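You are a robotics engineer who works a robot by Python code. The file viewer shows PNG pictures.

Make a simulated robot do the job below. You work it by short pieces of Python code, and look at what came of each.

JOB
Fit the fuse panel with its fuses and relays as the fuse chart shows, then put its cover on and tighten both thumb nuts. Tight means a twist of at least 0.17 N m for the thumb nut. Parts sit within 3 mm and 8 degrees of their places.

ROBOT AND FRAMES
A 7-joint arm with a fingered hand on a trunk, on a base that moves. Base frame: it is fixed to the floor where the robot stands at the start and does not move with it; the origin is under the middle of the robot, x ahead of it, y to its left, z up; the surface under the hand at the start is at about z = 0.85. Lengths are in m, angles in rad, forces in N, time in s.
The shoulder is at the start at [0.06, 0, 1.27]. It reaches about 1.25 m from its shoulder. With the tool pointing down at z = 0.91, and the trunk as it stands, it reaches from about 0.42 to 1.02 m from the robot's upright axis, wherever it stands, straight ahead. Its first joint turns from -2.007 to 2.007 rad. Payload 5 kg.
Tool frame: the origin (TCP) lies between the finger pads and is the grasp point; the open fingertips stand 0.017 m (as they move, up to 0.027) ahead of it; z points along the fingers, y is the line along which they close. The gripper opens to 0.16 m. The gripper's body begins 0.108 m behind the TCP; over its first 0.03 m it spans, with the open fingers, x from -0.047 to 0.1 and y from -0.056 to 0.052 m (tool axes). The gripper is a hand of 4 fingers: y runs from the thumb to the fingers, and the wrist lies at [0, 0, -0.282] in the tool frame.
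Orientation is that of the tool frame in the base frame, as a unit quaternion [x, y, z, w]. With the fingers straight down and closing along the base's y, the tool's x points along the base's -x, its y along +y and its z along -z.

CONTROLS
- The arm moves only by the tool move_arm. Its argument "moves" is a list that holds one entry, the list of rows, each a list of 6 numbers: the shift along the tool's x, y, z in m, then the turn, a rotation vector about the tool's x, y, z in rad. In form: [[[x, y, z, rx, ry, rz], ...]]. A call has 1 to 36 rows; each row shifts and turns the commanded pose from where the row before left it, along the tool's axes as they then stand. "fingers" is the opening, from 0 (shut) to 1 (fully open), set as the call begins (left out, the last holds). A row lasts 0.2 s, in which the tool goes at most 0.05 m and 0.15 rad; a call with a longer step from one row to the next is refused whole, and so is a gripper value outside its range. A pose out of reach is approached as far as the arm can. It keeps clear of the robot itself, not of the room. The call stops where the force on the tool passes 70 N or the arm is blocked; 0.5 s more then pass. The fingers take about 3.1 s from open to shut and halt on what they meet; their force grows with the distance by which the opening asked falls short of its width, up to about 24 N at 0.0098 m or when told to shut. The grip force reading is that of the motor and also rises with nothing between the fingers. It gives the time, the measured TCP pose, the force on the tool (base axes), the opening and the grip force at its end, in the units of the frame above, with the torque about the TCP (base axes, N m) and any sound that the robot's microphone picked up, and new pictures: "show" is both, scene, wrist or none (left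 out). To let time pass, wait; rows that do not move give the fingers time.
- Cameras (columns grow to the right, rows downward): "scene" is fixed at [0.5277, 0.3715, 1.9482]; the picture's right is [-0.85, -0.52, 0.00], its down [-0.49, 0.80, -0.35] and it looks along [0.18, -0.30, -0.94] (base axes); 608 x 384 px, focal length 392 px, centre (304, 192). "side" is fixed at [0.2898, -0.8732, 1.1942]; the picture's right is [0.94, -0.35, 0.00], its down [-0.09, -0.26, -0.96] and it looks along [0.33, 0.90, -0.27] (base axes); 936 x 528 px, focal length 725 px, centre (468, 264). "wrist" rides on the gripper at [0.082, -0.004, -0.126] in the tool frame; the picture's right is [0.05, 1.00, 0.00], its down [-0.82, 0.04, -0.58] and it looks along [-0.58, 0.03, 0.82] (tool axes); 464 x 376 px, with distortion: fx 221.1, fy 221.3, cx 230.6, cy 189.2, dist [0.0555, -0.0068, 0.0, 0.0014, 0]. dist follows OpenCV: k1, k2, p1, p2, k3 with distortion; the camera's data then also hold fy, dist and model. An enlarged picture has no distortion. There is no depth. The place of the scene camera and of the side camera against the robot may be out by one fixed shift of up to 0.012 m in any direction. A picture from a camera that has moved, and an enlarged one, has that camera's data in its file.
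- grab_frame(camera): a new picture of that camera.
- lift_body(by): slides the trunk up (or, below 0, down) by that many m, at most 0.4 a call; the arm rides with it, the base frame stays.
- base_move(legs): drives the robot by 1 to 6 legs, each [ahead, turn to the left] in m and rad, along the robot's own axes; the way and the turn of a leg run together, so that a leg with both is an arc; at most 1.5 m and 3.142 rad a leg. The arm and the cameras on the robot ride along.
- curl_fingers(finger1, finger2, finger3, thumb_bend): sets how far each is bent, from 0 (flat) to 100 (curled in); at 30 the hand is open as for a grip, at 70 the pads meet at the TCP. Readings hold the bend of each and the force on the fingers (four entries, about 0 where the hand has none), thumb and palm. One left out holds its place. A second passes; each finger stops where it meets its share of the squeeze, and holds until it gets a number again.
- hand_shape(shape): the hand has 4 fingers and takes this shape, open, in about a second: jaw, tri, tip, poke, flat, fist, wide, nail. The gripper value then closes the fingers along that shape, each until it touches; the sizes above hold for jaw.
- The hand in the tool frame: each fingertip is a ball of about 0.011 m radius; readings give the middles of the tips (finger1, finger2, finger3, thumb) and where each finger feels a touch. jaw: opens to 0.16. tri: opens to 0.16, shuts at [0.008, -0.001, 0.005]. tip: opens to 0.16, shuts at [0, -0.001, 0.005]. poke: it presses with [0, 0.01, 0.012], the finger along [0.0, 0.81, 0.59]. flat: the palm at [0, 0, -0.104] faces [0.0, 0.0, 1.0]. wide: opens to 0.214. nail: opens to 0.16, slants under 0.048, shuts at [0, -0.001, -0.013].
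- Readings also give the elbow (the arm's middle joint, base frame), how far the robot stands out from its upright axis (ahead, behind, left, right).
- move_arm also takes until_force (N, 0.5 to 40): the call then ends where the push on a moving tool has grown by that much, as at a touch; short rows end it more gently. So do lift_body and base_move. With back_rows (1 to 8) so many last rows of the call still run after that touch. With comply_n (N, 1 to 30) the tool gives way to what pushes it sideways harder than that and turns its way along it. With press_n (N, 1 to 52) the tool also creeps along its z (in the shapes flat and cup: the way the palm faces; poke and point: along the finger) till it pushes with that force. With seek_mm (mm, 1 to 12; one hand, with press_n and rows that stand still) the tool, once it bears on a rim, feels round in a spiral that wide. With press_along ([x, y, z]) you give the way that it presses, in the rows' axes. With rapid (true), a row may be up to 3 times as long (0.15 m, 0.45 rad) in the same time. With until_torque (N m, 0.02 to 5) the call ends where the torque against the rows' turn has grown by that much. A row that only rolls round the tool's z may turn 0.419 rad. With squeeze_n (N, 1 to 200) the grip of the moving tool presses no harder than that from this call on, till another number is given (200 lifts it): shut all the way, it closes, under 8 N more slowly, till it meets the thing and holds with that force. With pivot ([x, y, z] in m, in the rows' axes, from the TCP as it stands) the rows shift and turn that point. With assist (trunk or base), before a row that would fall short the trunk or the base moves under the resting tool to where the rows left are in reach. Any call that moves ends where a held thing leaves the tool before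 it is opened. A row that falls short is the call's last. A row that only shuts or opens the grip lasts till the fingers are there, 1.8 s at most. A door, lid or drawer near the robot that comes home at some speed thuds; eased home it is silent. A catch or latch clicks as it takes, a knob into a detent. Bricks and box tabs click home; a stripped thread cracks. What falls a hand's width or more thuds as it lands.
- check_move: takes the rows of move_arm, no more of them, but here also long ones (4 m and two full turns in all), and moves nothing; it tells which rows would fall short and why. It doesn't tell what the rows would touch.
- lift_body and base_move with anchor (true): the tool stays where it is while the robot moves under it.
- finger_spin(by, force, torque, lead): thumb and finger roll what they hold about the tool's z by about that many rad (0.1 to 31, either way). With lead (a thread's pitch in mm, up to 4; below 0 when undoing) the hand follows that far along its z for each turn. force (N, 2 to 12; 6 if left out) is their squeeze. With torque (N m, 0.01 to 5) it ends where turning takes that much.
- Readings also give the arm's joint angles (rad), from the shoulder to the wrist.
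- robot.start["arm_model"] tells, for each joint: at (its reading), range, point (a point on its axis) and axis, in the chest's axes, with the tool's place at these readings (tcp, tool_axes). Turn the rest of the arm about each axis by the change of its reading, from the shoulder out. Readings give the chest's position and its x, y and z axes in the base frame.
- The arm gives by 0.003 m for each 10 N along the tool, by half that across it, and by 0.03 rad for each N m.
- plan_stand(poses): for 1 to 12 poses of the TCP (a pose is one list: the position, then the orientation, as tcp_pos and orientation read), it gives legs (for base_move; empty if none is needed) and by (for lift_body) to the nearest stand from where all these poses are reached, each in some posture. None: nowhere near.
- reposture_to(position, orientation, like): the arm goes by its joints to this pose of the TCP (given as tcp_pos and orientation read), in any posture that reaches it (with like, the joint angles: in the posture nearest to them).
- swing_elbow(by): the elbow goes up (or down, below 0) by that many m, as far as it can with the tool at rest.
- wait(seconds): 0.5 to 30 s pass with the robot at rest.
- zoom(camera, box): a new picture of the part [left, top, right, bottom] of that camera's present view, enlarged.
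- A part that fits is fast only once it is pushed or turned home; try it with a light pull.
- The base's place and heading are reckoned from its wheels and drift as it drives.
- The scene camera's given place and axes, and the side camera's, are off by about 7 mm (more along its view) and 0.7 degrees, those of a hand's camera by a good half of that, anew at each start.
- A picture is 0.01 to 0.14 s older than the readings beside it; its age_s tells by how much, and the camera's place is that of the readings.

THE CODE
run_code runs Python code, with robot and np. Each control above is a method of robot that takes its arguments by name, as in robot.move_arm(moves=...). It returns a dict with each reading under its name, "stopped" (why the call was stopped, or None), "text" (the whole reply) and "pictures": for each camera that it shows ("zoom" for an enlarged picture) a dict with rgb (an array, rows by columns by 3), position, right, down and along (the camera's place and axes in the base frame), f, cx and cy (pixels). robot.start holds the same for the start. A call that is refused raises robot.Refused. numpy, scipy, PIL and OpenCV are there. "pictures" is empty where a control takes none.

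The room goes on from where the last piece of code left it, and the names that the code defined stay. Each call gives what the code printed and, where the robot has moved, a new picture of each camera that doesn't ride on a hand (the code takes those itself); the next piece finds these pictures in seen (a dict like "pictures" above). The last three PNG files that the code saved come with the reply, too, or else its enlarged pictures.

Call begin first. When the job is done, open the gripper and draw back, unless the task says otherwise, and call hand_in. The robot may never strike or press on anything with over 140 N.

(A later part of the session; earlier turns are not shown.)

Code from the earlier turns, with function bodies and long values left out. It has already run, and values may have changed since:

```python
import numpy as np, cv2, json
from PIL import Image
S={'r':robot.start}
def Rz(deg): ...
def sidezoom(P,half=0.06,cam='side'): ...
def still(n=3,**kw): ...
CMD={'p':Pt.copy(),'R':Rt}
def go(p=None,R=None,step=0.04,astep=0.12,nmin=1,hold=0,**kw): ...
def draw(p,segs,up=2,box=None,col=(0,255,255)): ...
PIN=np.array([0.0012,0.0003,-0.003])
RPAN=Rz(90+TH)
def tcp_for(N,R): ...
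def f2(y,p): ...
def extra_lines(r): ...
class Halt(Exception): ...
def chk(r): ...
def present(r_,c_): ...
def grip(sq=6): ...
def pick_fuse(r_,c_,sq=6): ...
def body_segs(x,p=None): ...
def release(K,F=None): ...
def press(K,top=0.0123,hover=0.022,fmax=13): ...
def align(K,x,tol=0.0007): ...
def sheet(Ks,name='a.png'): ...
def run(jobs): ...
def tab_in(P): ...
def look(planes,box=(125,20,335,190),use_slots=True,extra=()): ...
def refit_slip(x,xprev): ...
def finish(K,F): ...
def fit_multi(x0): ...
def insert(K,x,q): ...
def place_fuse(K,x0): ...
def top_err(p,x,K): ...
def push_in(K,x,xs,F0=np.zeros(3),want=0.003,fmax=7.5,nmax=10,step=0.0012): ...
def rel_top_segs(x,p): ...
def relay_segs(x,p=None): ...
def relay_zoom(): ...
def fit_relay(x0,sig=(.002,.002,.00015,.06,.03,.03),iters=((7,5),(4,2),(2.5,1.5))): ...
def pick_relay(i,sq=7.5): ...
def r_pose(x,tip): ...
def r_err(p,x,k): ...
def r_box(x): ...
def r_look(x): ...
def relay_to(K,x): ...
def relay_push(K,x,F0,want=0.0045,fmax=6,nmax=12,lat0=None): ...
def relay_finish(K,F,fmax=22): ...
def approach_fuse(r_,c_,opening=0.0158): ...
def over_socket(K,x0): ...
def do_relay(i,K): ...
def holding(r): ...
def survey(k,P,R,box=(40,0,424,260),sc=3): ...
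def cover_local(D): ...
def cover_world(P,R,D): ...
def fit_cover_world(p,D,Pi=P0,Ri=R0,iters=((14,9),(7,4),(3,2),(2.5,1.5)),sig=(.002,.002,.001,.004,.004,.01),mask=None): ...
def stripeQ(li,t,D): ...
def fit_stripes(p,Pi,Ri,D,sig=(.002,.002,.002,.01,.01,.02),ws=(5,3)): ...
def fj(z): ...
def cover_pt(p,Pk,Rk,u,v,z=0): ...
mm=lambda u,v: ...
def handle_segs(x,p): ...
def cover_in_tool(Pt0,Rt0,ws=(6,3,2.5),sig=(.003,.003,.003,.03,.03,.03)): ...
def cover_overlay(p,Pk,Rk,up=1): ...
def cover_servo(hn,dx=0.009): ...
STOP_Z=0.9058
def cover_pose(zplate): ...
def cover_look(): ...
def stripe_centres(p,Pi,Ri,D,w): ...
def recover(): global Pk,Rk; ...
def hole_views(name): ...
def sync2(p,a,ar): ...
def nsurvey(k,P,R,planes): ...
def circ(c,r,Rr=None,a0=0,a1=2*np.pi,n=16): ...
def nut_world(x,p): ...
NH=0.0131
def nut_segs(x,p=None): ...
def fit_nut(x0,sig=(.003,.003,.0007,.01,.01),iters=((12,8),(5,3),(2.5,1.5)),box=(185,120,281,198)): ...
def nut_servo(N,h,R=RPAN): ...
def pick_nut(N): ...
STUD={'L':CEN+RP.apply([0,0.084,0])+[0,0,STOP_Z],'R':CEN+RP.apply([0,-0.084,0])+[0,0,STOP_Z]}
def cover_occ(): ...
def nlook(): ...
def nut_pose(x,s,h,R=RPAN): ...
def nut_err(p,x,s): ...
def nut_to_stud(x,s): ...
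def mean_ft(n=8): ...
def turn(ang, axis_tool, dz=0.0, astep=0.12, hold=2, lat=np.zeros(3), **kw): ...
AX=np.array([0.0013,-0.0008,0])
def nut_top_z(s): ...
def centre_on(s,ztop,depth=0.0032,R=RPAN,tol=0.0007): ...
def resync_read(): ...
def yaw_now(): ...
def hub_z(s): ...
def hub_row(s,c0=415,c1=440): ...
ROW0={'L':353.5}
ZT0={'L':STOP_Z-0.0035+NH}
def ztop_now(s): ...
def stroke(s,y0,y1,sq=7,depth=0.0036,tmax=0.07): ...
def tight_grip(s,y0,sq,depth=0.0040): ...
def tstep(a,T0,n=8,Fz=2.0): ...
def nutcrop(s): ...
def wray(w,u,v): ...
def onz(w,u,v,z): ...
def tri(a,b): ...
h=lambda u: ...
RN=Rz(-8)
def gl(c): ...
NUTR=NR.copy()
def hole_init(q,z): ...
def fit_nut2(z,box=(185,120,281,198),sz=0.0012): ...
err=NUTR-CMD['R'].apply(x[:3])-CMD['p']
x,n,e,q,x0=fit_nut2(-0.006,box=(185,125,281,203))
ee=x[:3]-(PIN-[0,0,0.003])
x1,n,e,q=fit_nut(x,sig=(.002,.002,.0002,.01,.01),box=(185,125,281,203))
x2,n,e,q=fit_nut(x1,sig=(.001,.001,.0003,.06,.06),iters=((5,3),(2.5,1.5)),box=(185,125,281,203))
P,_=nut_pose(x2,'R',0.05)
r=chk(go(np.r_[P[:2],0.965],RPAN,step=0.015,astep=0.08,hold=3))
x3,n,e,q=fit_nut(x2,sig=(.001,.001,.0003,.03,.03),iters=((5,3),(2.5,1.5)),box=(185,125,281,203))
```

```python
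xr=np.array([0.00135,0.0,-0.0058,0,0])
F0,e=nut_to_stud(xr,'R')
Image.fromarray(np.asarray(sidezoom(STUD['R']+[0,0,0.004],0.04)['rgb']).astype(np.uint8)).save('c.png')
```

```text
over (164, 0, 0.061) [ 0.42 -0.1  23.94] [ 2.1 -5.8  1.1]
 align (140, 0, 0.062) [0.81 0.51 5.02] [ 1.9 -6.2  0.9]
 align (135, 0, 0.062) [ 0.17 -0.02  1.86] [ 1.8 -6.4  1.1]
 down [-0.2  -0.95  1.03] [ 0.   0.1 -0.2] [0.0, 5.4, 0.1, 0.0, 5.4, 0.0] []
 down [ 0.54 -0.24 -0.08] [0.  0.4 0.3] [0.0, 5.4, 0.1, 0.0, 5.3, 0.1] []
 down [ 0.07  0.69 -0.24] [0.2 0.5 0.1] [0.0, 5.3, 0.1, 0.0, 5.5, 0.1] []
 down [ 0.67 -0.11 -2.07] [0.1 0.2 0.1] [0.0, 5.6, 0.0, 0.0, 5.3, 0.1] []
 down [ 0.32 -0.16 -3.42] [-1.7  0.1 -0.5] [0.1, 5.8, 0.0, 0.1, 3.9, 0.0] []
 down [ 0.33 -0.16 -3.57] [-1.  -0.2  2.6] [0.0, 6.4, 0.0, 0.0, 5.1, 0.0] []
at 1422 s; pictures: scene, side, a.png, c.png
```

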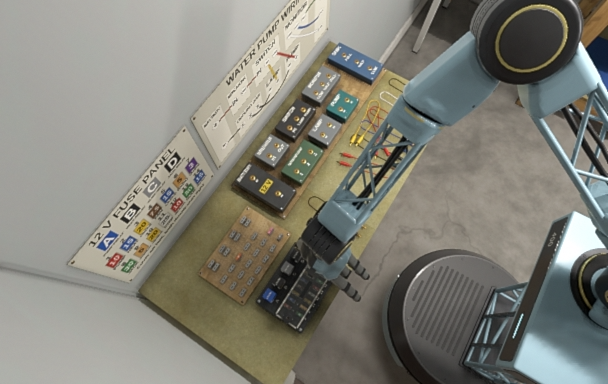

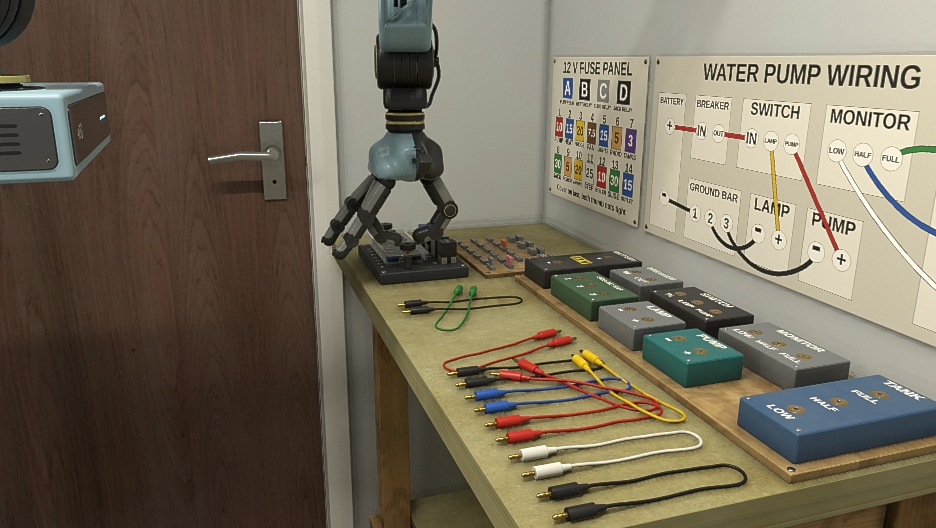

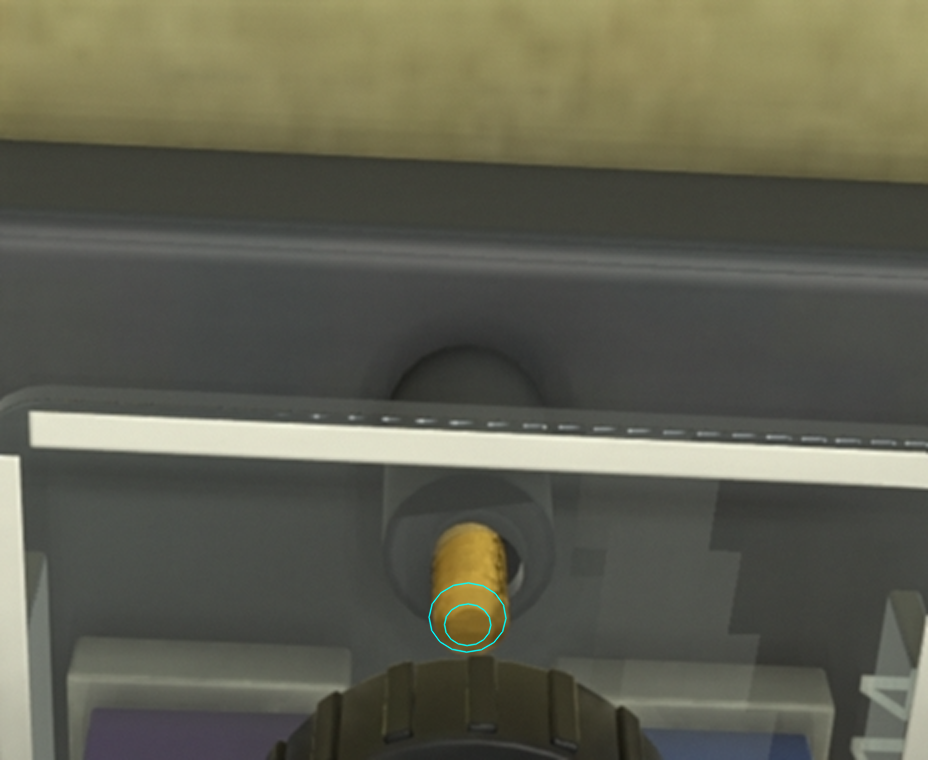

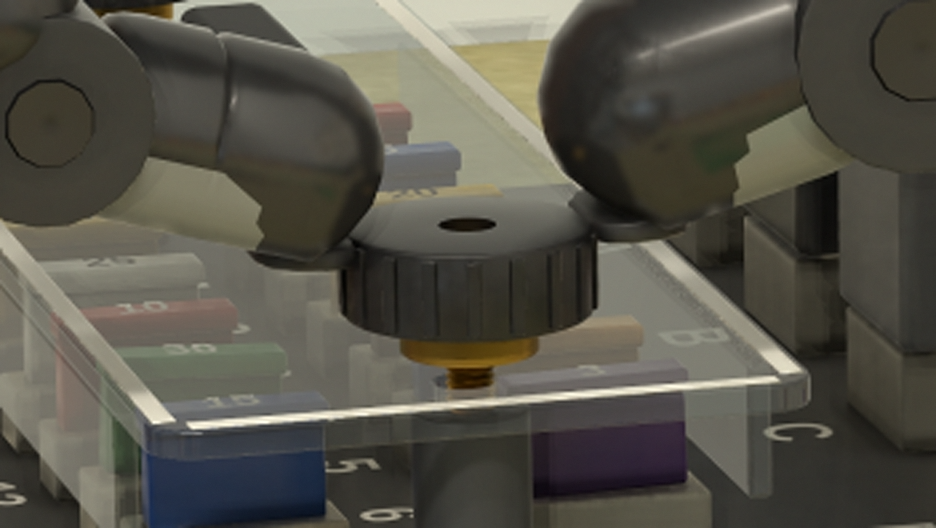

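```python
ROW0['R']=hub_row('R'); ZT0['R']=STOP_Z-0.0035+NH; print(ROW0,ZT0)
AXR=np.array([0.00135,-0.0002,0])
def fturn(a,n,Fz=2.0,ax=AXR):
    r=still(3)
    for i in range(n):
        F=np.array(r['mean force']); dz=max(a,0)*0.0008/6.283+np.clip(0.00025*(Fz-F[2]),-0.0005,0.0004)
        r=turn(a,ax,dz=dz,astep=0.12,hold=4,lat=0.0001*np.array([F[0],F[1],0]))
        print(' yaw',round(yaw_now()),r['mean force'],r['wrist_torque'],r['finger forces'],'row',round(hub_row('R'),1),'j',np.round(r.get('joint angles',r.get('joints',[0])),2)[-1],extra_lines(r))
        if r['stopped'] or not holding(r): raise Halt('turn')
    return r
print([k for k in S['r'] if 'joint' in k])
r=fturn(-np.radians(26),2,Fz=1.0)
r=fturn(np.radians(25),4)
Image.fromarray(np.asarray(S['sz']['rgb']).astype(np.uint8)).save('c.png')
```

```text
{'L': 353.5, 'R': np.float64(363.45430064201355)} {'L': 0.9154000000000001, 'R': 0.9154000000000001}
['joint angles', "joints allow a turn about the tool's z of"]
 yaw 114 [0.76, -1.12, 0.64] [0.0, 0.03, -0.04] [0.0, 5.8, 0.1, 0.0, 5.2, 0.0] row 363.3 j -2.19 []
 yaw 140 [-0.03, 0.86, 0.5] [-0.02, 0.03, 0.01] [0.0, 5.5, 0.0, 0.1, 5.9, 0.0] row 254.7 j -2.61 []
 yaw 115 [-0.71, 2.28, 0.51] [0.0, 0.0, 0.0] [0.1, 5.5, 0.0, 0.0, 5.6, 0.0] row 363.8 j -2.21 []
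 yaw 90 [0.35, -1.12, 0.66] [0.02, -0.03, -0.02] [0.0, 4.9, 0.0, 0.0, 5.3, 0.0] row 364.0 j -1.8 []
 yaw 65 [-2.4, -1.29, 0.56] [-0.01, -0.01, 0.0] [0.0, 6.2, 0.0, 0.1, 4.6, 0.0] row 364.5 j -1.39 []
 yaw 40 [-0.39, -0.09, 3.24] [0.03, -0.03, 0.02] [0.0, 6.4, 0.1, 0.1, 5.9, 0.1] row 365.2 j -1.0 []
at 1434 s; pictures: scene, side, c.png
```

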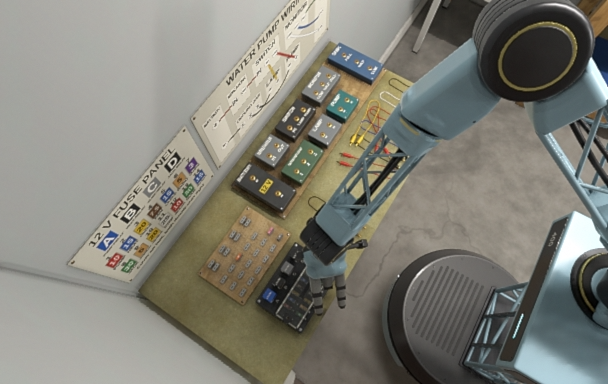

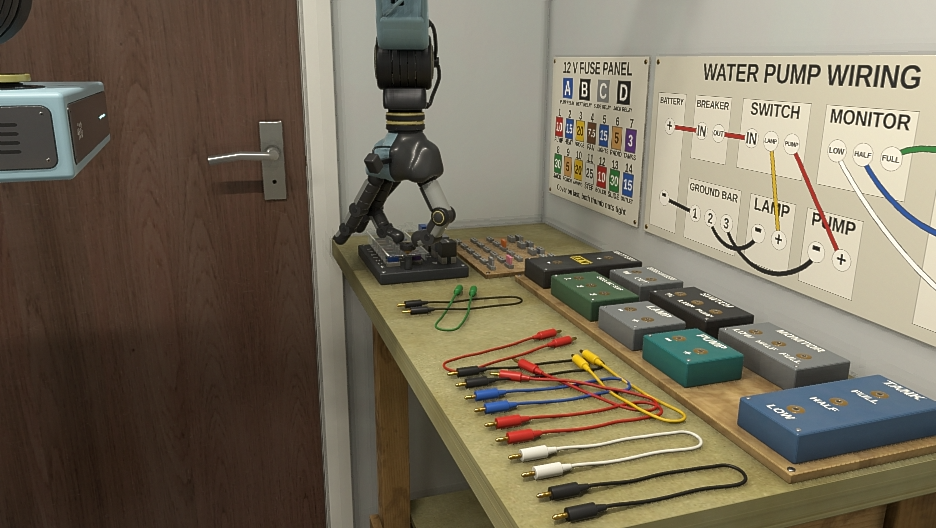

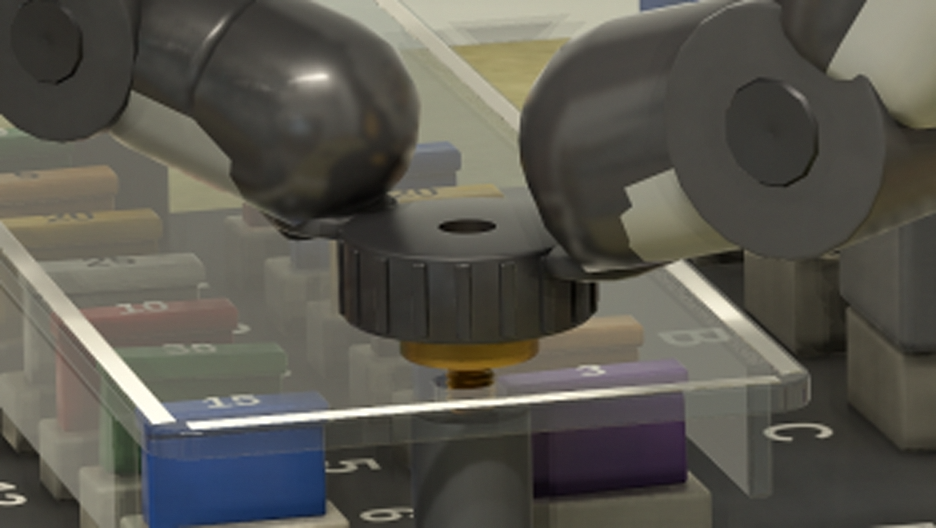

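```python
chk(still(2,fingers=0.0245/0.16,squeeze_n=200)); r=chk(go(CMD['p']+[0,0,0.005],step=0.005,hold=2)); print(r['shape'] if 'shape' in r else '',r['gripper_width'],r['fingertips'],hub_row('R'))
def ztop_now(s):
    row=hub_row(s)
    if not -2<row-ROW0[s]<36: raise Halt('row %.1f'%row)
    return ZT0[s]-(row-ROW0[s])/11400
zt=ztop_now('R'); turn(np.radians(yaw_now()-145),AX,astep=0.3,hold=0)
r=chk(go(np.r_[STUD['R'][:2],zt+0.003]-Rz(145).apply([0.0013,-0.0005,-0.003]),Rz(145),hold=3))
p=nlook(); print(p['info'],((p['P']-CMD['p'])*1000).round(2), r['finger forces'])
x,n,e,q=fit_nut(np.r_[p['Rt'].inv().apply(np.r_[STUD['R'][:2],zt]-p['P']),0,0],sig=(.001,.001,.0005,.01,.01),iters=((5,3),(2.5,1.5)))
print('pred',(p['Rt'].inv().apply(np.r_[STUD['R'][:2],zt]-p['P'])*1000).round(2),'fit',(x*1000).round(2),n,e)
Image.fromarray(draw(q,nut_segs(x,q),up=2)).save('a.png')
Image.fromarray(np.asarray(sidezoom(STUD['R']+[0.02,0.02,0.004],0.08)['rgb']).astype(np.uint8)).save('c.png')
```

```text
nail 0.0241 [[0.03, 0.1253, -0.0152], [0.0, 0.0213, -0.0119], [-0.0298, 0.124, -0.0152], [-0.0004, -0.0252, -0.0143]] 365.16056829690933
(96, 0, 0.112) [-0.4   1.08  1.63] [0.0, 0.0, 0.0, 0.0, 0.0, 0.0]
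pred [2.25 0.15 1.64] fit [ 2.12  0.06  2.51 -9.7  26.76] 75 0.40662461678477324
at 1439 s; pictures: scene, side, a.png, c.png
```

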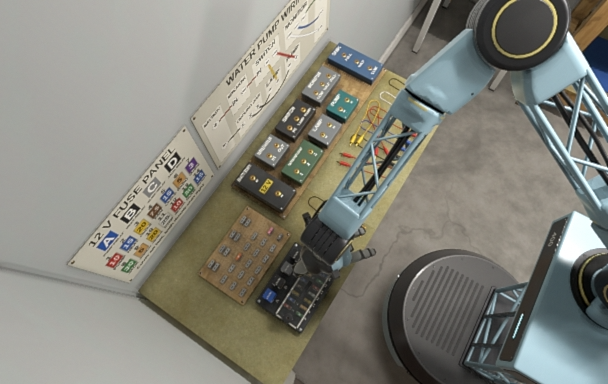

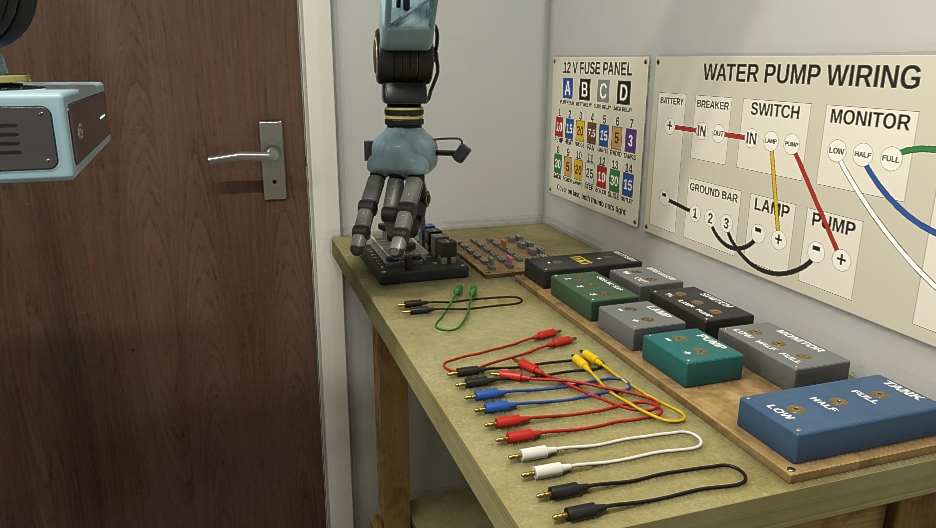

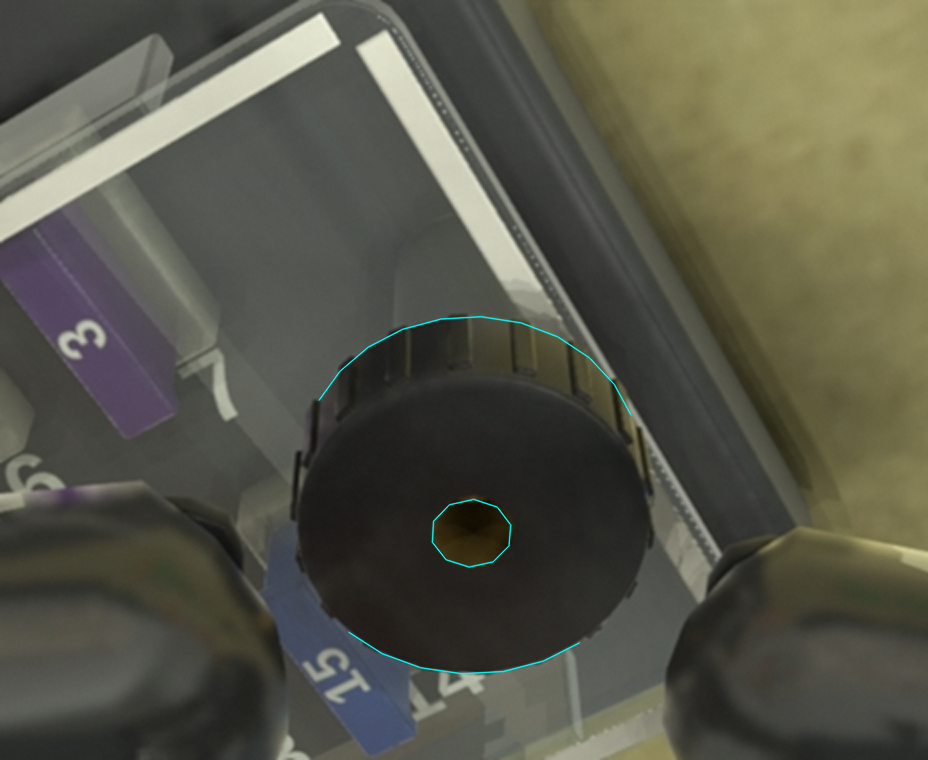

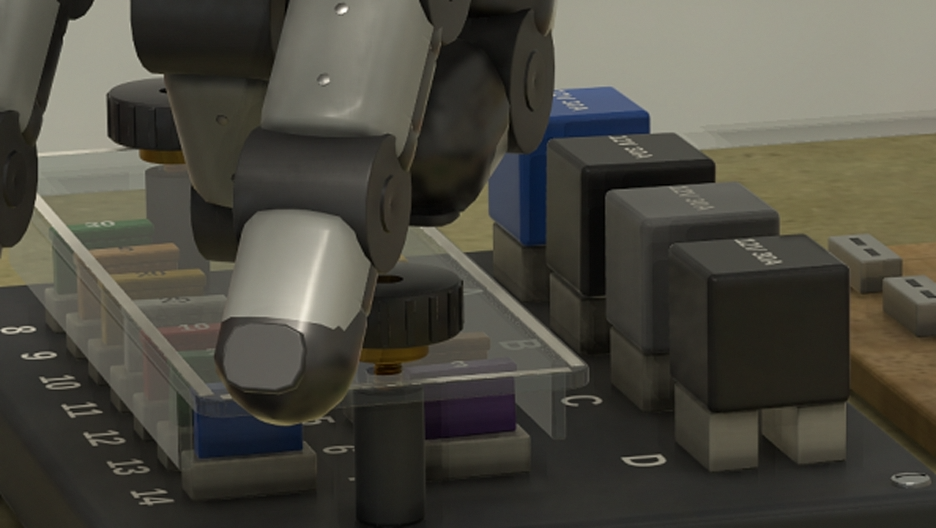

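```python
LASTROW={'R':365.2,'L':381.4}
def ztop_now(s):
    if abs(yaw_now())<122 or s=='L':
        row=hub_row(s)
        if not -2<row-ROW0[s]<36: raise Halt('row %.1f'%row)
        LASTROW[s]=row
    return ZT0[s]-(LASTROW[s]-ROW0[s])/11400
for k in range(4):
    t=stroke('R',145,52,depth=0.0039); print(k,t,S['r']['t'])
    if t: break
Image.fromarray(np.asarray(S['sz']['rgb']).astype(np.uint8)).save('a.png')
```

```text
centre (97, 0, 0.107) [ 1.07 -0.05  0.41] [0.07, -0.39, 0.25] [0.1, 0.0, 0.0, 0.0, 0.0, 0.1]
 centre (94, 0, 0.096) [ 0.54 -0.87 -0.32] [-0.15, 0.3, 0.5] [0.0, 0.1, 0.1, 0.0, 0.0, 0.1]
 centre (93, 0, 0.116) [-0.3  -0.36  0.2 ] [-0.04, 0.19, -0.03] [0.0, 0.0, 0.0, 0.1, 0.0, 0.0]
 stroke [([-0.2, -0.3, 0.4], -0.007, 0.0158), ([0.4, 0.4, 0.3], -0.017, 0.0156), ([0.6, 0.2, 3.4], 0.007, 0.0161)] []
 hub row 367.1
0 False 1457.6
 centre (96, 0, 0.097) [-0.59  0.55  0.5 ] [-0.21, 0.12, -0.05] [0.0, 0.0, 0.1, 0.0, 0.1, 0.0]
 stroke [([-0.5, 3.9, 2.1], 0.02, 0.0168), ([0.0, 0.5, 1.0], -0.003, 0.0168), ([-0.4, -0.1, 0.5], 0.007, 0.0168)] []
 hub row 369.1
1 False 1473.3
 centre (96, 0, 0.101) [ 0.93  0.22 -0.09] [0.09, 0.12, -0.08] [0.1, 0.0, 0.0, 0.0, 0.0, 0.1]
 centre (96, 0, 0.117) [ 1.03  0.43 -0.06] [-0.22, 0.43, -0.21] [0.0, 0.0, 0.0, 0.0, 0.0, 0.0]
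 centre (94, 0, 0.091) [0.13 0.06 0.53] [0.04, 0.01, 0.2] [0.0, 0.0, 0.0, 0.1, 0.1, 0.0]
 stroke [([-0.8, 0.1, 0.2], 0.023, 0.0152), ([-0.6, 2.6, 3.0], -0.013, 0.0154), ([-2.5, -1.0, 0.4], 0.0, 0.0153)] []
 hub row 371.1
2 False 1492.8
 centre (94, 0, 0.103) [-0.13 -0.14  0.24] [0.19, 0.04, -0.01] [0.0, 0.1, 0.1, 0.0, 0.1, 0.0]
 stroke [([-2.6, -1.3, 3.0], -0.003, 0.0156), ([-3.8, 1.3, 2.7], 0.013, 0.0161), ([-1.0, 3.0, 0.8], 0.017, 0.016)] []
 hub row 373.1
3 False 1508.8
at 1509 s; pictures: scene, side, a.png
```

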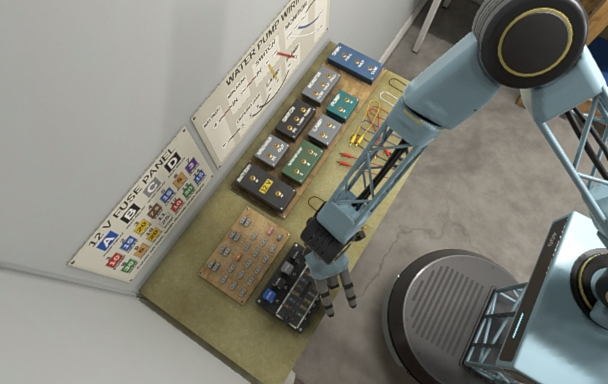

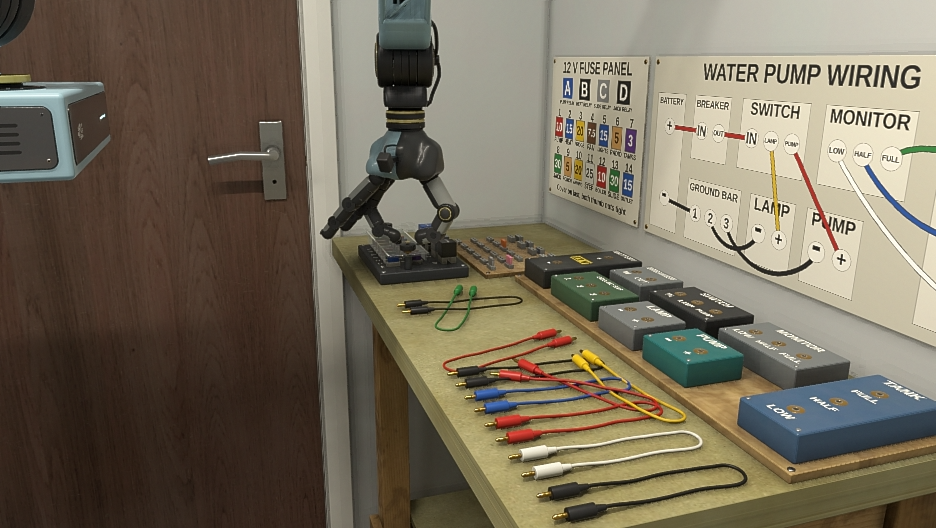

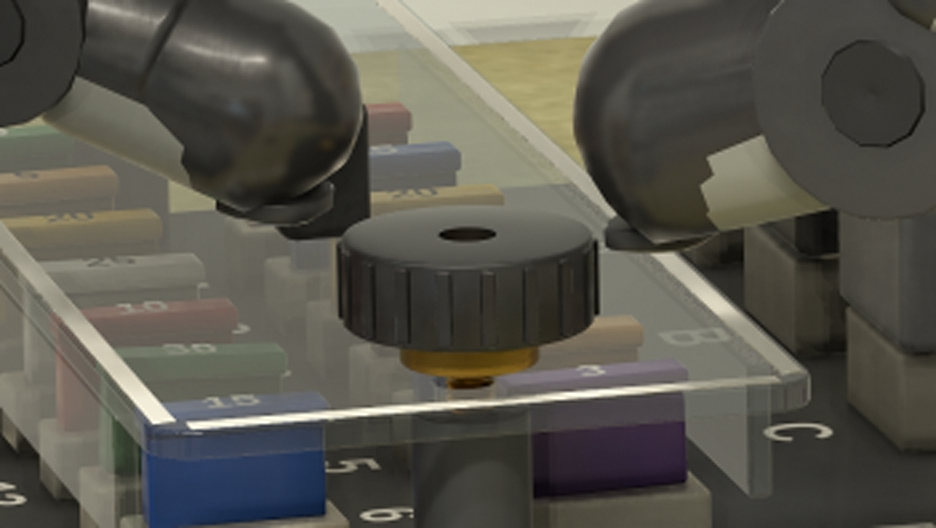

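```python
for k in range(6):
    t=stroke('R',145,52,depth=0.0039); print(k,t,S['r']['t'])
    if t: break
Image.fromarray(np.asarray(S['sz']['rgb']).astype(np.uint8)).save('a.png')
```

```text
centre (93, 0, 0.108) [ 0.83 -0.46 -0.54] [-0.05, 0.03, -0.03] [0.0, 0.0, 0.0, 0.1, 0.1, 0.0]
 centre (92, 0, 0.11) [ 0.4  -0.26 -0.75] [-0.17, -0.12, -0.03] [0.0, 0.0, 0.0, 0.1, 0.0, 0.0]
 stroke [([-0.7, -0.0, 0.5], 0.027, 0.0158), ([-0.2, 0.2, 0.4], -0.017, 0.0158), ([-2.4, -1.4, 3.9], -0.013, 0.0161)] []
 hub row 374.9
0 False 1527.2
 centre (90, 0, 0.109) [-1.3  -0.48 -2.11] [0.13, -0.14, -0.21] [0.1, 0.0, 0.0, 0.1, 0.1, 0.0]
 centre (94, 0, 0.113) [ 0.22 -0.09  0.13] [-0.2, -0.02, 0.01] [0.0, 0.0, 0.1, 0.1, 0.0, 0.0]
 stroke [([-0.2, 0.0, 0.3], 0.02, 0.0166), ([-4.1, 0.3, 0.0], 0.007, 0.0166), ([-4.1, -1.5, 0.2], 0.01, 0.0165)] []
 hub row 376.9
1 False 1544.9
 centre (94, 0, 0.109) [ 0.81 -0.02  1.15] [-0.13, -0.22, -0.36] [0.0, 0.0, 0.1, 0.0, 0.0, 0.0]
 centre (94, 0, 0.111) [-0.17 -0.42  0.44] [0.18, 0.2, 0.32] [0.1, 0.1, 0.1, 0.1, 0.0, 0.0]
 stroke [([-0.1, 0.2, 0.6], -0.01, 0.014), ([1.1, -2.9, 0.5], 0.02, 0.014), ([-1.7, 2.2, 1.0], 0.003, 0.0145)] []
 hub row 378.9
2 False 1563.4
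 centre (93, 0, 0.102) [-0.73 -1.69  0.33] [-0.34, -0.07, 0.22] [0.0, 0.0, 0.0, 0.1, 0.1, 0.0]
 centre (96, 0, 0.105) [ 0.78 -1.02 -0.09] [0.15, -0.07, 0.3] [0.1, 0.0, 0.0, 0.0, 0.0, 0.1]
 centre (95, 0, 0.11) [0.38 0.14 0.04] [0.14, 0.15, -0.18] [0.0, 0.0, 0.1, 0.0, 0.1, 0.0]
 stroke [([-3.1, -2.5, 0.4], 0.023, 0.016), ([-2.3, -2.3, 0.5], 0.027, 0.0161), ([-1.7, 2.4, 0.4], 0.003, 0.016)] []
 hub row 380.8
3 False 1583.2
 centre (93, 0, 0.106) [-0.18  0.59 -0.95] [0.31, -0.03, -0.35] [0.1, 0.1, 0.1, 0.0, 0.1, 0.0]
 centre (90, 0, 0.097) [0.24 0.71 0.08] [0.02, -0.09, 0.26] [0.0, 0.0, 0.0, 0.0, 0.0, 0.0]
 stroke [([0.8, -2.5, 1.0], 0.017, 0.0158), ([-0.7, -1.5, 3.0], 0.017, 0.016), ([-1.7, 2.0, 1.2], 0.043, 0.0158)] []
 hub row 382.7
4 False 1601.2
 centre (95, 0, 0.12) [ 0.18 -0.58  0.99] [0.13, -0.05, -0.24] [0.0, 0.0, 0.0, 0.1, 0.1, 0.0]
 centre (93, 0, 0.1) [0.24 1.13 0.16] [0.25, 0.2, -0.21] [0.0, 0.0, 0.1, 0.0, 0.1, 0.0]
 centre (93, 0, 0.096) [0.08 1.01 0.01] [-0.1, 0.51, -0.41] [0.0, 0.1, 0.0, 0.1, 0.0, 0.0]
 centre (90, 0, 0.104) [ 0.87 -0.32 -0.08] [-0.14, 0.06, 0.05] [0.0, 0.1, 0.1, 0.0, 0.1, 0.1]
 centre (97, 0, 0.096) [0.62 0.76 0.44] [0.33, -0.62, -0.14] [0.1, 0.1, 0.0, 0.0, 0.0, 0.0]
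 stroke [([0.6, 3.7, 1.9], 0.02, 0.0164), ([2.8, -0.4, 0.4], 0.017, 0.0163), ([-1.6, -2.2, 3.8], 0.01, 0.0159)] []
 hub row 384.7
5 False 1624.2
at 1624 s; pictures: scene, side, a.png
```

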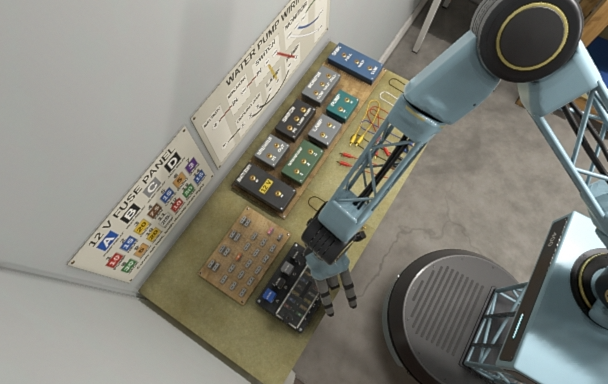

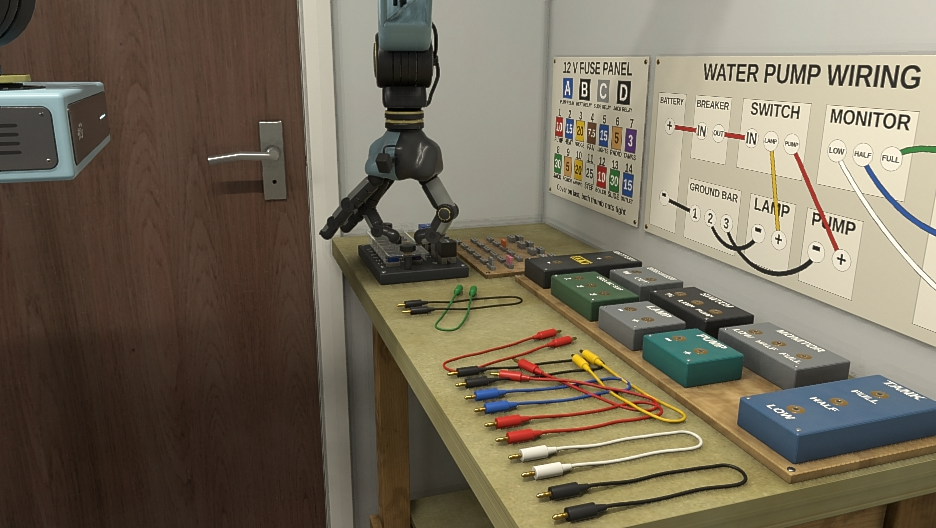

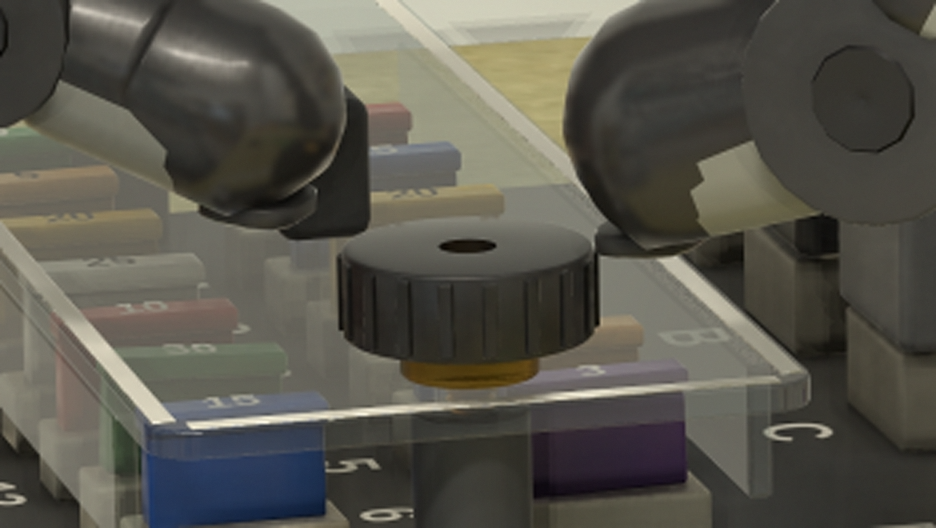

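```python
for k in range(6):
    t=stroke('R',145,52,depth=0.0038); print(k,t,S['r']['t'])
    if t: break
Image.fromarray(np.asarray(S['sz']['rgb']).astype(np.uint8)).save('a.png')
```

```text
centre (92, 0, 0.109) [ 0.18  0.79 -0.61] [0.13, -0.13, -0.4] [0.0, 0.1, 0.1, 0.1, 0.0, 0.0]
 stroke [([-0.3, -0.8, 0.2], 0.013, 0.0157), ([-3.3, -1.9, -0.1], 0.01, 0.0151), ([-2.0, 0.4, 3.0], 0.023, 0.0147)] []
 hub row 386.6
0 False 1640.4
 centre (96, 0, 0.106) [-0.12 -0.24  0.48] [-0.09, 0.24, -0.11] [0.1, 0.1, 0.1, 0.1, 0.0, 0.1]
 stroke [([-0.5, 0.5, 0.3], -0.01, 0.0165), ([-0.4, 0.8, 3.1], 0.017, 0.0167), ([-1.6, 2.3, 0.6], 0.003, 0.0162)] []
 hub row 388.5
1 False 1656.6
 centre (92, 0, 0.117) [-0.68 -1.04  0.23] [0.05, -0.05, 0.08] [0.0, 0.1, 0.0, 0.0, 0.1, 0.1]
 centre (92, 0, 0.119) [-0.12  0.79  0.63] [0.26, -0.06, -0.1] [0.0, 0.0, 0.1, 0.0, 0.1, 0.0]
 stroke [([2.7, -2.1, 0.7], 0.023, 0.0159), ([0.0, 1.0, 0.6], -0.003, 0.0159), ([-1.9, 2.5, 2.7], 0.01, 0.0161)] []
 hub row 390.5
2 False 1674.6
 centre (92, 0, 0.093) [-0.67 -0.48 -0.85] [-0.03, -0.01, -0.07] [0.0, 0.0, 0.0, 0.1, 0.0, 0.0]
 centre (93, 0, 0.106) [-0.15 -0.28 -0.34] [0.0, -0.39, -0.14] [0.0, 0.0, 0.0, 0.0, 0.0, 0.0]
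 stroke [([-1.5, -0.4, -2.7], 0.017, 0.015), ([-2.7, -2.3, -0.1], 0.003, 0.0164), ([2.5, 1.4, 0.0], 0.017, 0.0163)] []
 hub row 392.5
3 False 1693.0
 centre (91, 0, 0.104) [ 0.58  0.32 -0.42] [-0.09, 0.32, -0.32] [0.0, 0.0, 0.1, 0.0, 0.1, 0.1]
 stroke [([-0.1, 0.6, 0.4], -0.003, 0.0161), ([1.8, 1.6, 1.0], -0.007, 0.0146), ([-0.6, 2.0, 3.5], 0.053, 0.0156)] []
 hub row 393.5
4 False 1710.1
 centre (93, 0, 0.097) [-0.02  0.05  1.38] [-0.02, -0.17, 0.21] [0.0, 0.0, 0.1, 0.0, 0.0, 0.0]
 centre (90, 0, 0.104) [0.24 0.58 0.1 ] [-0.6, 0.04, -0.37] [0.0, 0.0, 0.1, 0.1, 0.1, 0.1]
 stroke [([-1.6, -3.9, 0.8], 0.077, 0.0161)] []
 hub row 393.7
5 True 1722.8
at 1723 s; pictures: scene, side, a.png
```

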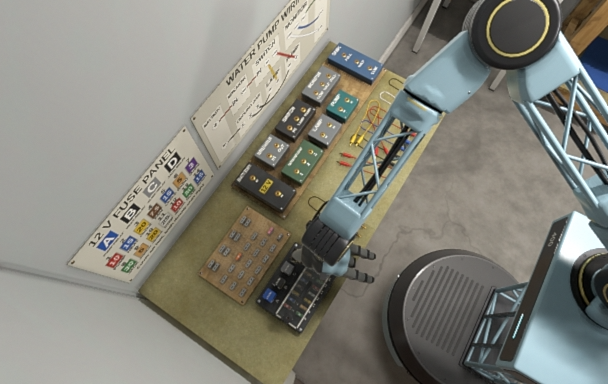

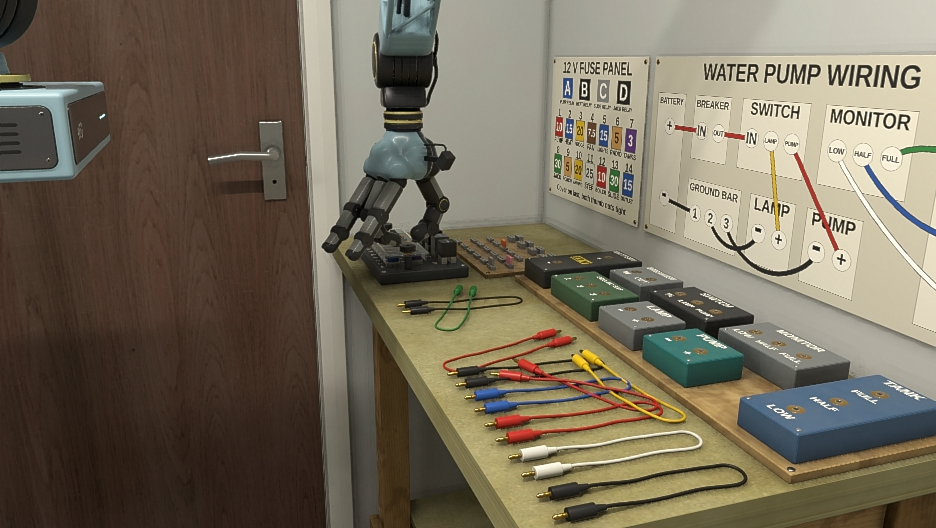

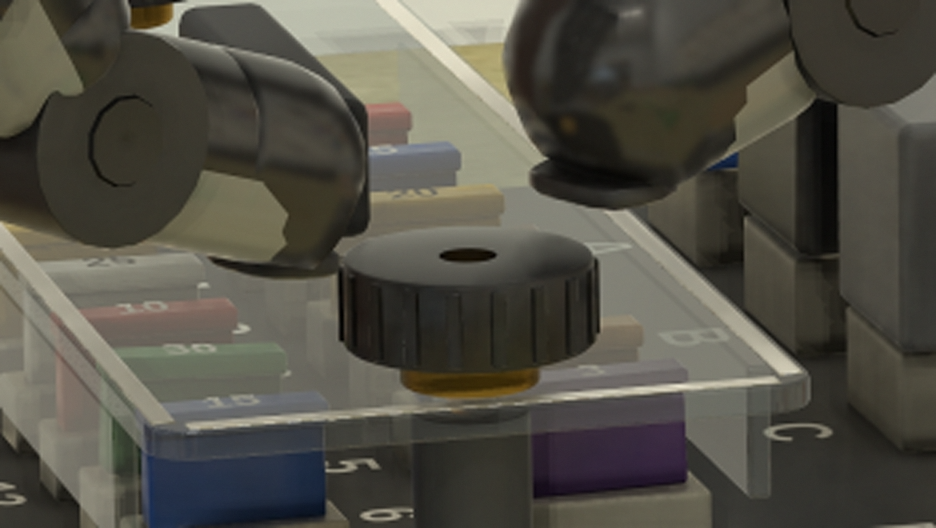

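```python
F0,T0=tight_grip('R',118,14,depth=0.0040)
r=go(CMD['p']+[0,0,-0.0004],hold=2)
r=still(4,fingers=0,squeeze_n=22); print(' g',r['gripper_force'],r['mean force'],r['gripper_width'],r['finger forces'],r['fingertips'],[l for l in r['text'].split('\n') if l.startswith('touch')])
def nutcrop(s): return np.asarray(sidezoom(STUD[s]+[0,0,0.004],0.04)['rgb'])[210:410,250:700]
ims=[nutcrop('R')]
for i in range(5):
    Tz,r=tstep(0.12,T0,Fz=3); print('   ',[l for l in r['text'].split('\n') if l.startswith('touch')])
    ims.append(nutcrop('R'))
    if Tz>0.2 or r['gripper_width']<0.011: break
Image.fromarray(np.vstack(ims).astype(np.uint8)).save('a.png')
```

```text
centre (111, 0, 0.112) [ 0.1   0.55 -0.71] [-0.09, 0.32, 0.26] [0.0, 0.0, 0.0, 0.0, 0.0, 0.1]
 centre (113, 0, 0.099) [ 0.95  0.02 -0.94] [0.11, 0.34, 0.45] [0.1, 0.1, 0.0, 0.0, 0.0, 0.0]
 centre (108, 0, 0.1) [-0.46  1.22 -0.4 ] [-0.11, -0.01, -0.24] [0.0, 0.1, 0.1, 0.0, 0.0, 0.0]
 centre (109, 0, 0.099) [-0.56 -0.02  0.53] [0.26, -0.24, -0.04] [0.0, 0.0, 0.0, 0.0, 0.0, 0.0]
 free [-0.    0.02 -0.04] [ 0.005 -0.001  0.   ]
 g7 [-0.37, 0.06, 0.17] 0.0154 [0.0, 6.0, 0.0, 0.0, 5.6, 0.1] [[0.0299, 0.1002, 0.0015], [-0.0005, 0.018, -0.0124], [-0.03, 0.1028, 0.001], [-0.0002, -0.022, -0.0134]]
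 g 14.1 [-0.31, -0.13, 0.77] 0.0144 [0.0, 11.7, 0.0, 0.1, 11.7, 0.0] [[0.0304, 0.0949, 0.0053], [0.0004, 0.018, -0.0108], [-0.0299, 0.1082, -0.0005], [-0.0002, -0.022, -0.0134]]
 g 22.0 [-1.47, 1.53, 2.81] 0.0143 [0.1, 18.9, 0.0, 0.0, 18.2, 0.0] [[0.0304, 0.0949, 0.0053], [0.0004, 0.018, -0.0108], [-0.0299, 0.1082, -0.0005], [-0.0002, -0.022, -0.0134]] ['touch: [-, [0.004, 0.0111, -0.0022], -, [-0.0019, -0.0125, -0.0021]]']
 yaw 111.1 F [-1.1  0.6  3.1] T [ 0.01  -0.026  0.09 ] w 0.014 [0.0, 18.8, 0.0, 0.1, 18.0, 0.0] None []
    ['touch: [-, [0.0031, 0.0102, -0.0026], -, [-0.0012, -0.0143, -0.0022]]']
 yaw 104.2 F [0.2 0.4 3.4] T [ 0.006 -0.046  0.101] w 0.0138 [0.0, 18.8, 0.1, 0.0, 19.1, 0.0] None []
    ['touch: [-, [0.0033, 0.0114, -0.0028], -, [0.0, -0.013, -0.0012]]']
 yaw 97.4 F [0.6 2.9 1.1] T [-0.015 -0.038  0.125] w 0.0134 [0.0, 19.2, 0.1, 0.0, 19.8, 0.1] None []
    ['touch: [-, [0.0032, 0.0104, -0.001], -, [0.0003, -0.0131, -0.0021]]']
 yaw 90.5 F [-1.4  2.3  3.4] T [-0.01  -0.031  0.128] w 0.0135 [0.1, 20.8, 0.1, 0.1, 18.7, 0.0] None []
    ['touch: [-, [0.0026, 0.0105, -0.0021], -, [0.0006, -0.0129, -0.0025]]']
 yaw 83.6 F [-2.2  2.6  3.2] T [-0.011 -0.01   0.14 ] w 0.0135 [0.0, 20.8, 0.0, 0.0, 18.4, 0.0] None []
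    ['touch: [-, [0.0004, 0.0104, -0.0021], -, [0.0011, -0.013, -0.0021]]']
at 1762 s; pictures: scene, side, a.png
```

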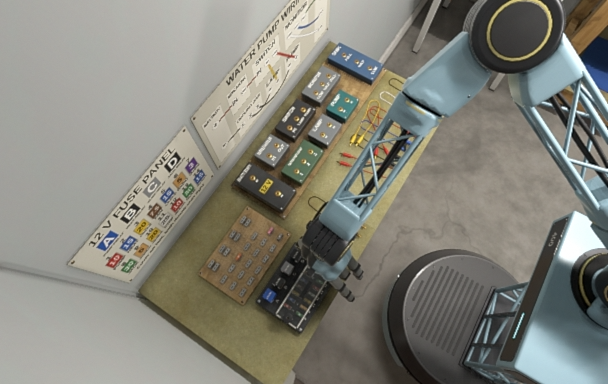

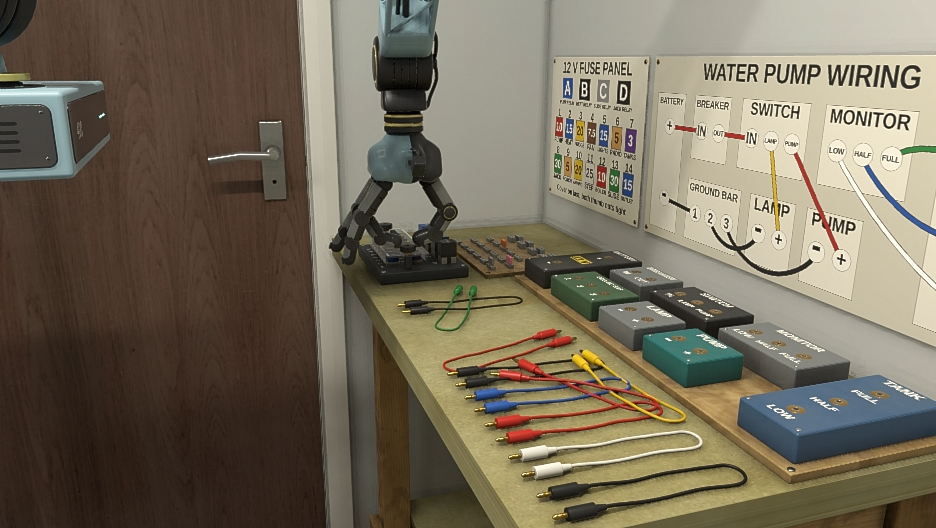

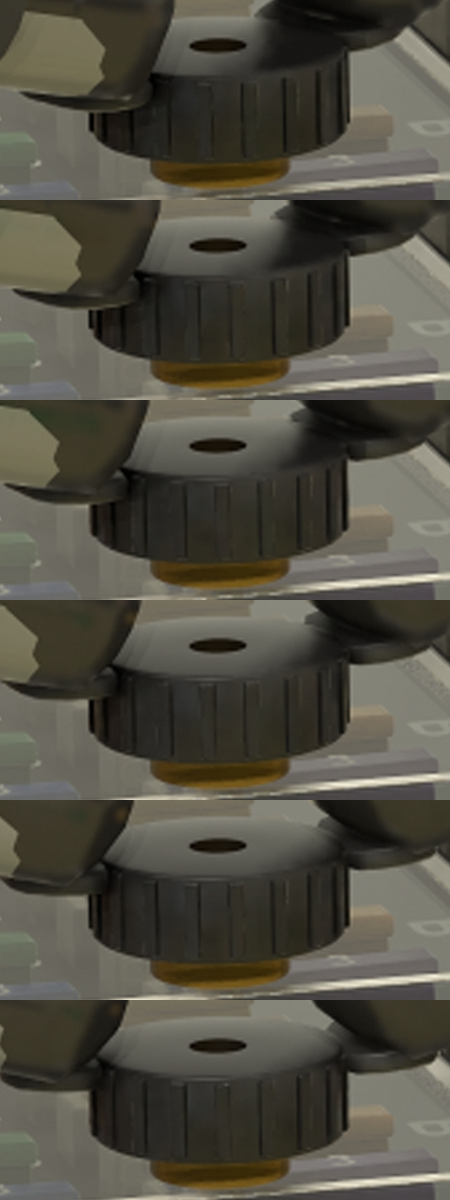

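```python
chk(still(2,fingers=0.0245/0.16,squeeze_n=200)); chk(go(CMD['p']+[0,0,0.005],step=0.005))
print(hub_row('R'))
F0,T0=tight_grip('R',118,14,depth=0.0041)
r=go(CMD['p']+[0,0,-0.0004],hold=2)
r=still(4,fingers=0,squeeze_n=22); print(' g',r['gripper_force'],r['mean force'],r['gripper_width'],r['finger forces'])
ims=[nutcrop('R')]
for i in range(7):
    Tz,r=tstep(0.11,T0,Fz=3,n=10); print('   ',[l for l in r['text'].split('\n') if l.startswith('touch')])
    ims.append(nutcrop('R'))
    if Tz>0.218 or r['gripper_width']<0.011: break
Image.fromarray(np.vstack(ims).astype(np.uint8)).save('a.png')
```

```text
394.0549125671387
 centre (114, 0, 0.114) [ 0.51 -0.18  0.18] [-0.19, -0.46, -0.51] [0.0, 0.0, 0.0, 0.0, 0.0, 0.0]
 free [0.03 0.04 0.16] [-0.001 -0.009  0.002]
 g7 [-0.61, -0.25, 0.77] 0.016 [0.1, 5.7, 0.0, 0.0, 4.9, 0.0] [[0.03, 0.0948, 0.0037], [0.0, 0.018, -0.0125], [-0.0299, 0.0968, 0.0043], [0.0004, -0.021, -0.0137]]
 g 14.0 [-0.57, -0.34, 0.86] 0.0147 [0.1, 12.4, 0.0, 0.1, 11.1, 0.1] [[0.0299, 0.0946, 0.0038], [0.0006, 0.0174, -0.0109], [-0.0303, 0.0957, 0.0031], [0.0004, -0.021, -0.0137]]
 g 21.9 [0.47, -2.42, 3.21] 0.0146 [0.0, 19.0, 0.1, 0.0, 18.2, 0.0]
 yaw 111.7 F [ 3.5 -0.8  0.7] T [ 0.008 -0.047  0.158] w 0.0137 [0.0, 17.8, 0.0, 0.0, 20.4, 0.0] None []
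    ['touch: [-, [-0.002, 0.011, -0.0015], -, [0.0032, -0.0122, -0.0024]]']
 yaw 105.4 F [-0.5 -0.   0.6] T [ 0.006 -0.02   0.14 ] w 0.0139 [0.0, 18.6, 0.0, 0.0, 18.1, 0.1] None []
    ['touch: [-, [-0.0015, 0.0102, -0.0015], -, [0.0036, -0.0132, -0.0016]]']
 yaw 99.1 F [-1.7  1.4  2.8] T [-0.012 -0.005  0.173] w 0.0137 [0.0, 19.6, 0.0, 0.0, 18.4, 0.0] None []
    ['touch: [-, [-0.0027, 0.01, -0.0005], -, [0.004, -0.0126, -0.0013]]']
 yaw 92.8 F [-0.3  0.   0.2] T [-0.009 -0.003  0.18 ] w 0.014 [0.0, 18.8, 0.0, 0.1, 18.1, 0.1] None []
    ['touch: [-, [-0.0029, 0.0112, -0.0011], -, [0.0041, -0.0126, -0.0016]]']
 yaw 86.5 F [-1.2  1.6  3.2] T [-0.028 -0.024  0.194] w 0.014 [0.0, 19.7, 0.0, 0.0, 18.6, 0.1] None []
    ['touch: [-, [-0.0019, 0.0105, -0.0011], -, [0.0034, -0.0131, -0.0024]]']
 yaw 80.2 F [-0.3 -1.4  2.8] T [-0.03  -0.047  0.213] w 0.014 [0.0, 19.3, 0.1, 0.1, 19.3, 0.0] None []
    ['touch: [-, [-0.0014, 0.0115, -0.001], -, [0.0043, -0.0128, -0.0019]]']
 yaw 73.9 F [ 1.1 -2.2  3.8] T [-0.014 -0.022  0.235] w 0.014 [0.0, 18.9, 0.1, 0.1, 20.9, 0.0] None []
    ['touch: [-, [-0.0015, 0.0107, -0.0008], -, [0.0041, -0.0126, -0.0023]]']
at 1812 s; pictures: scene, side, a.png
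```

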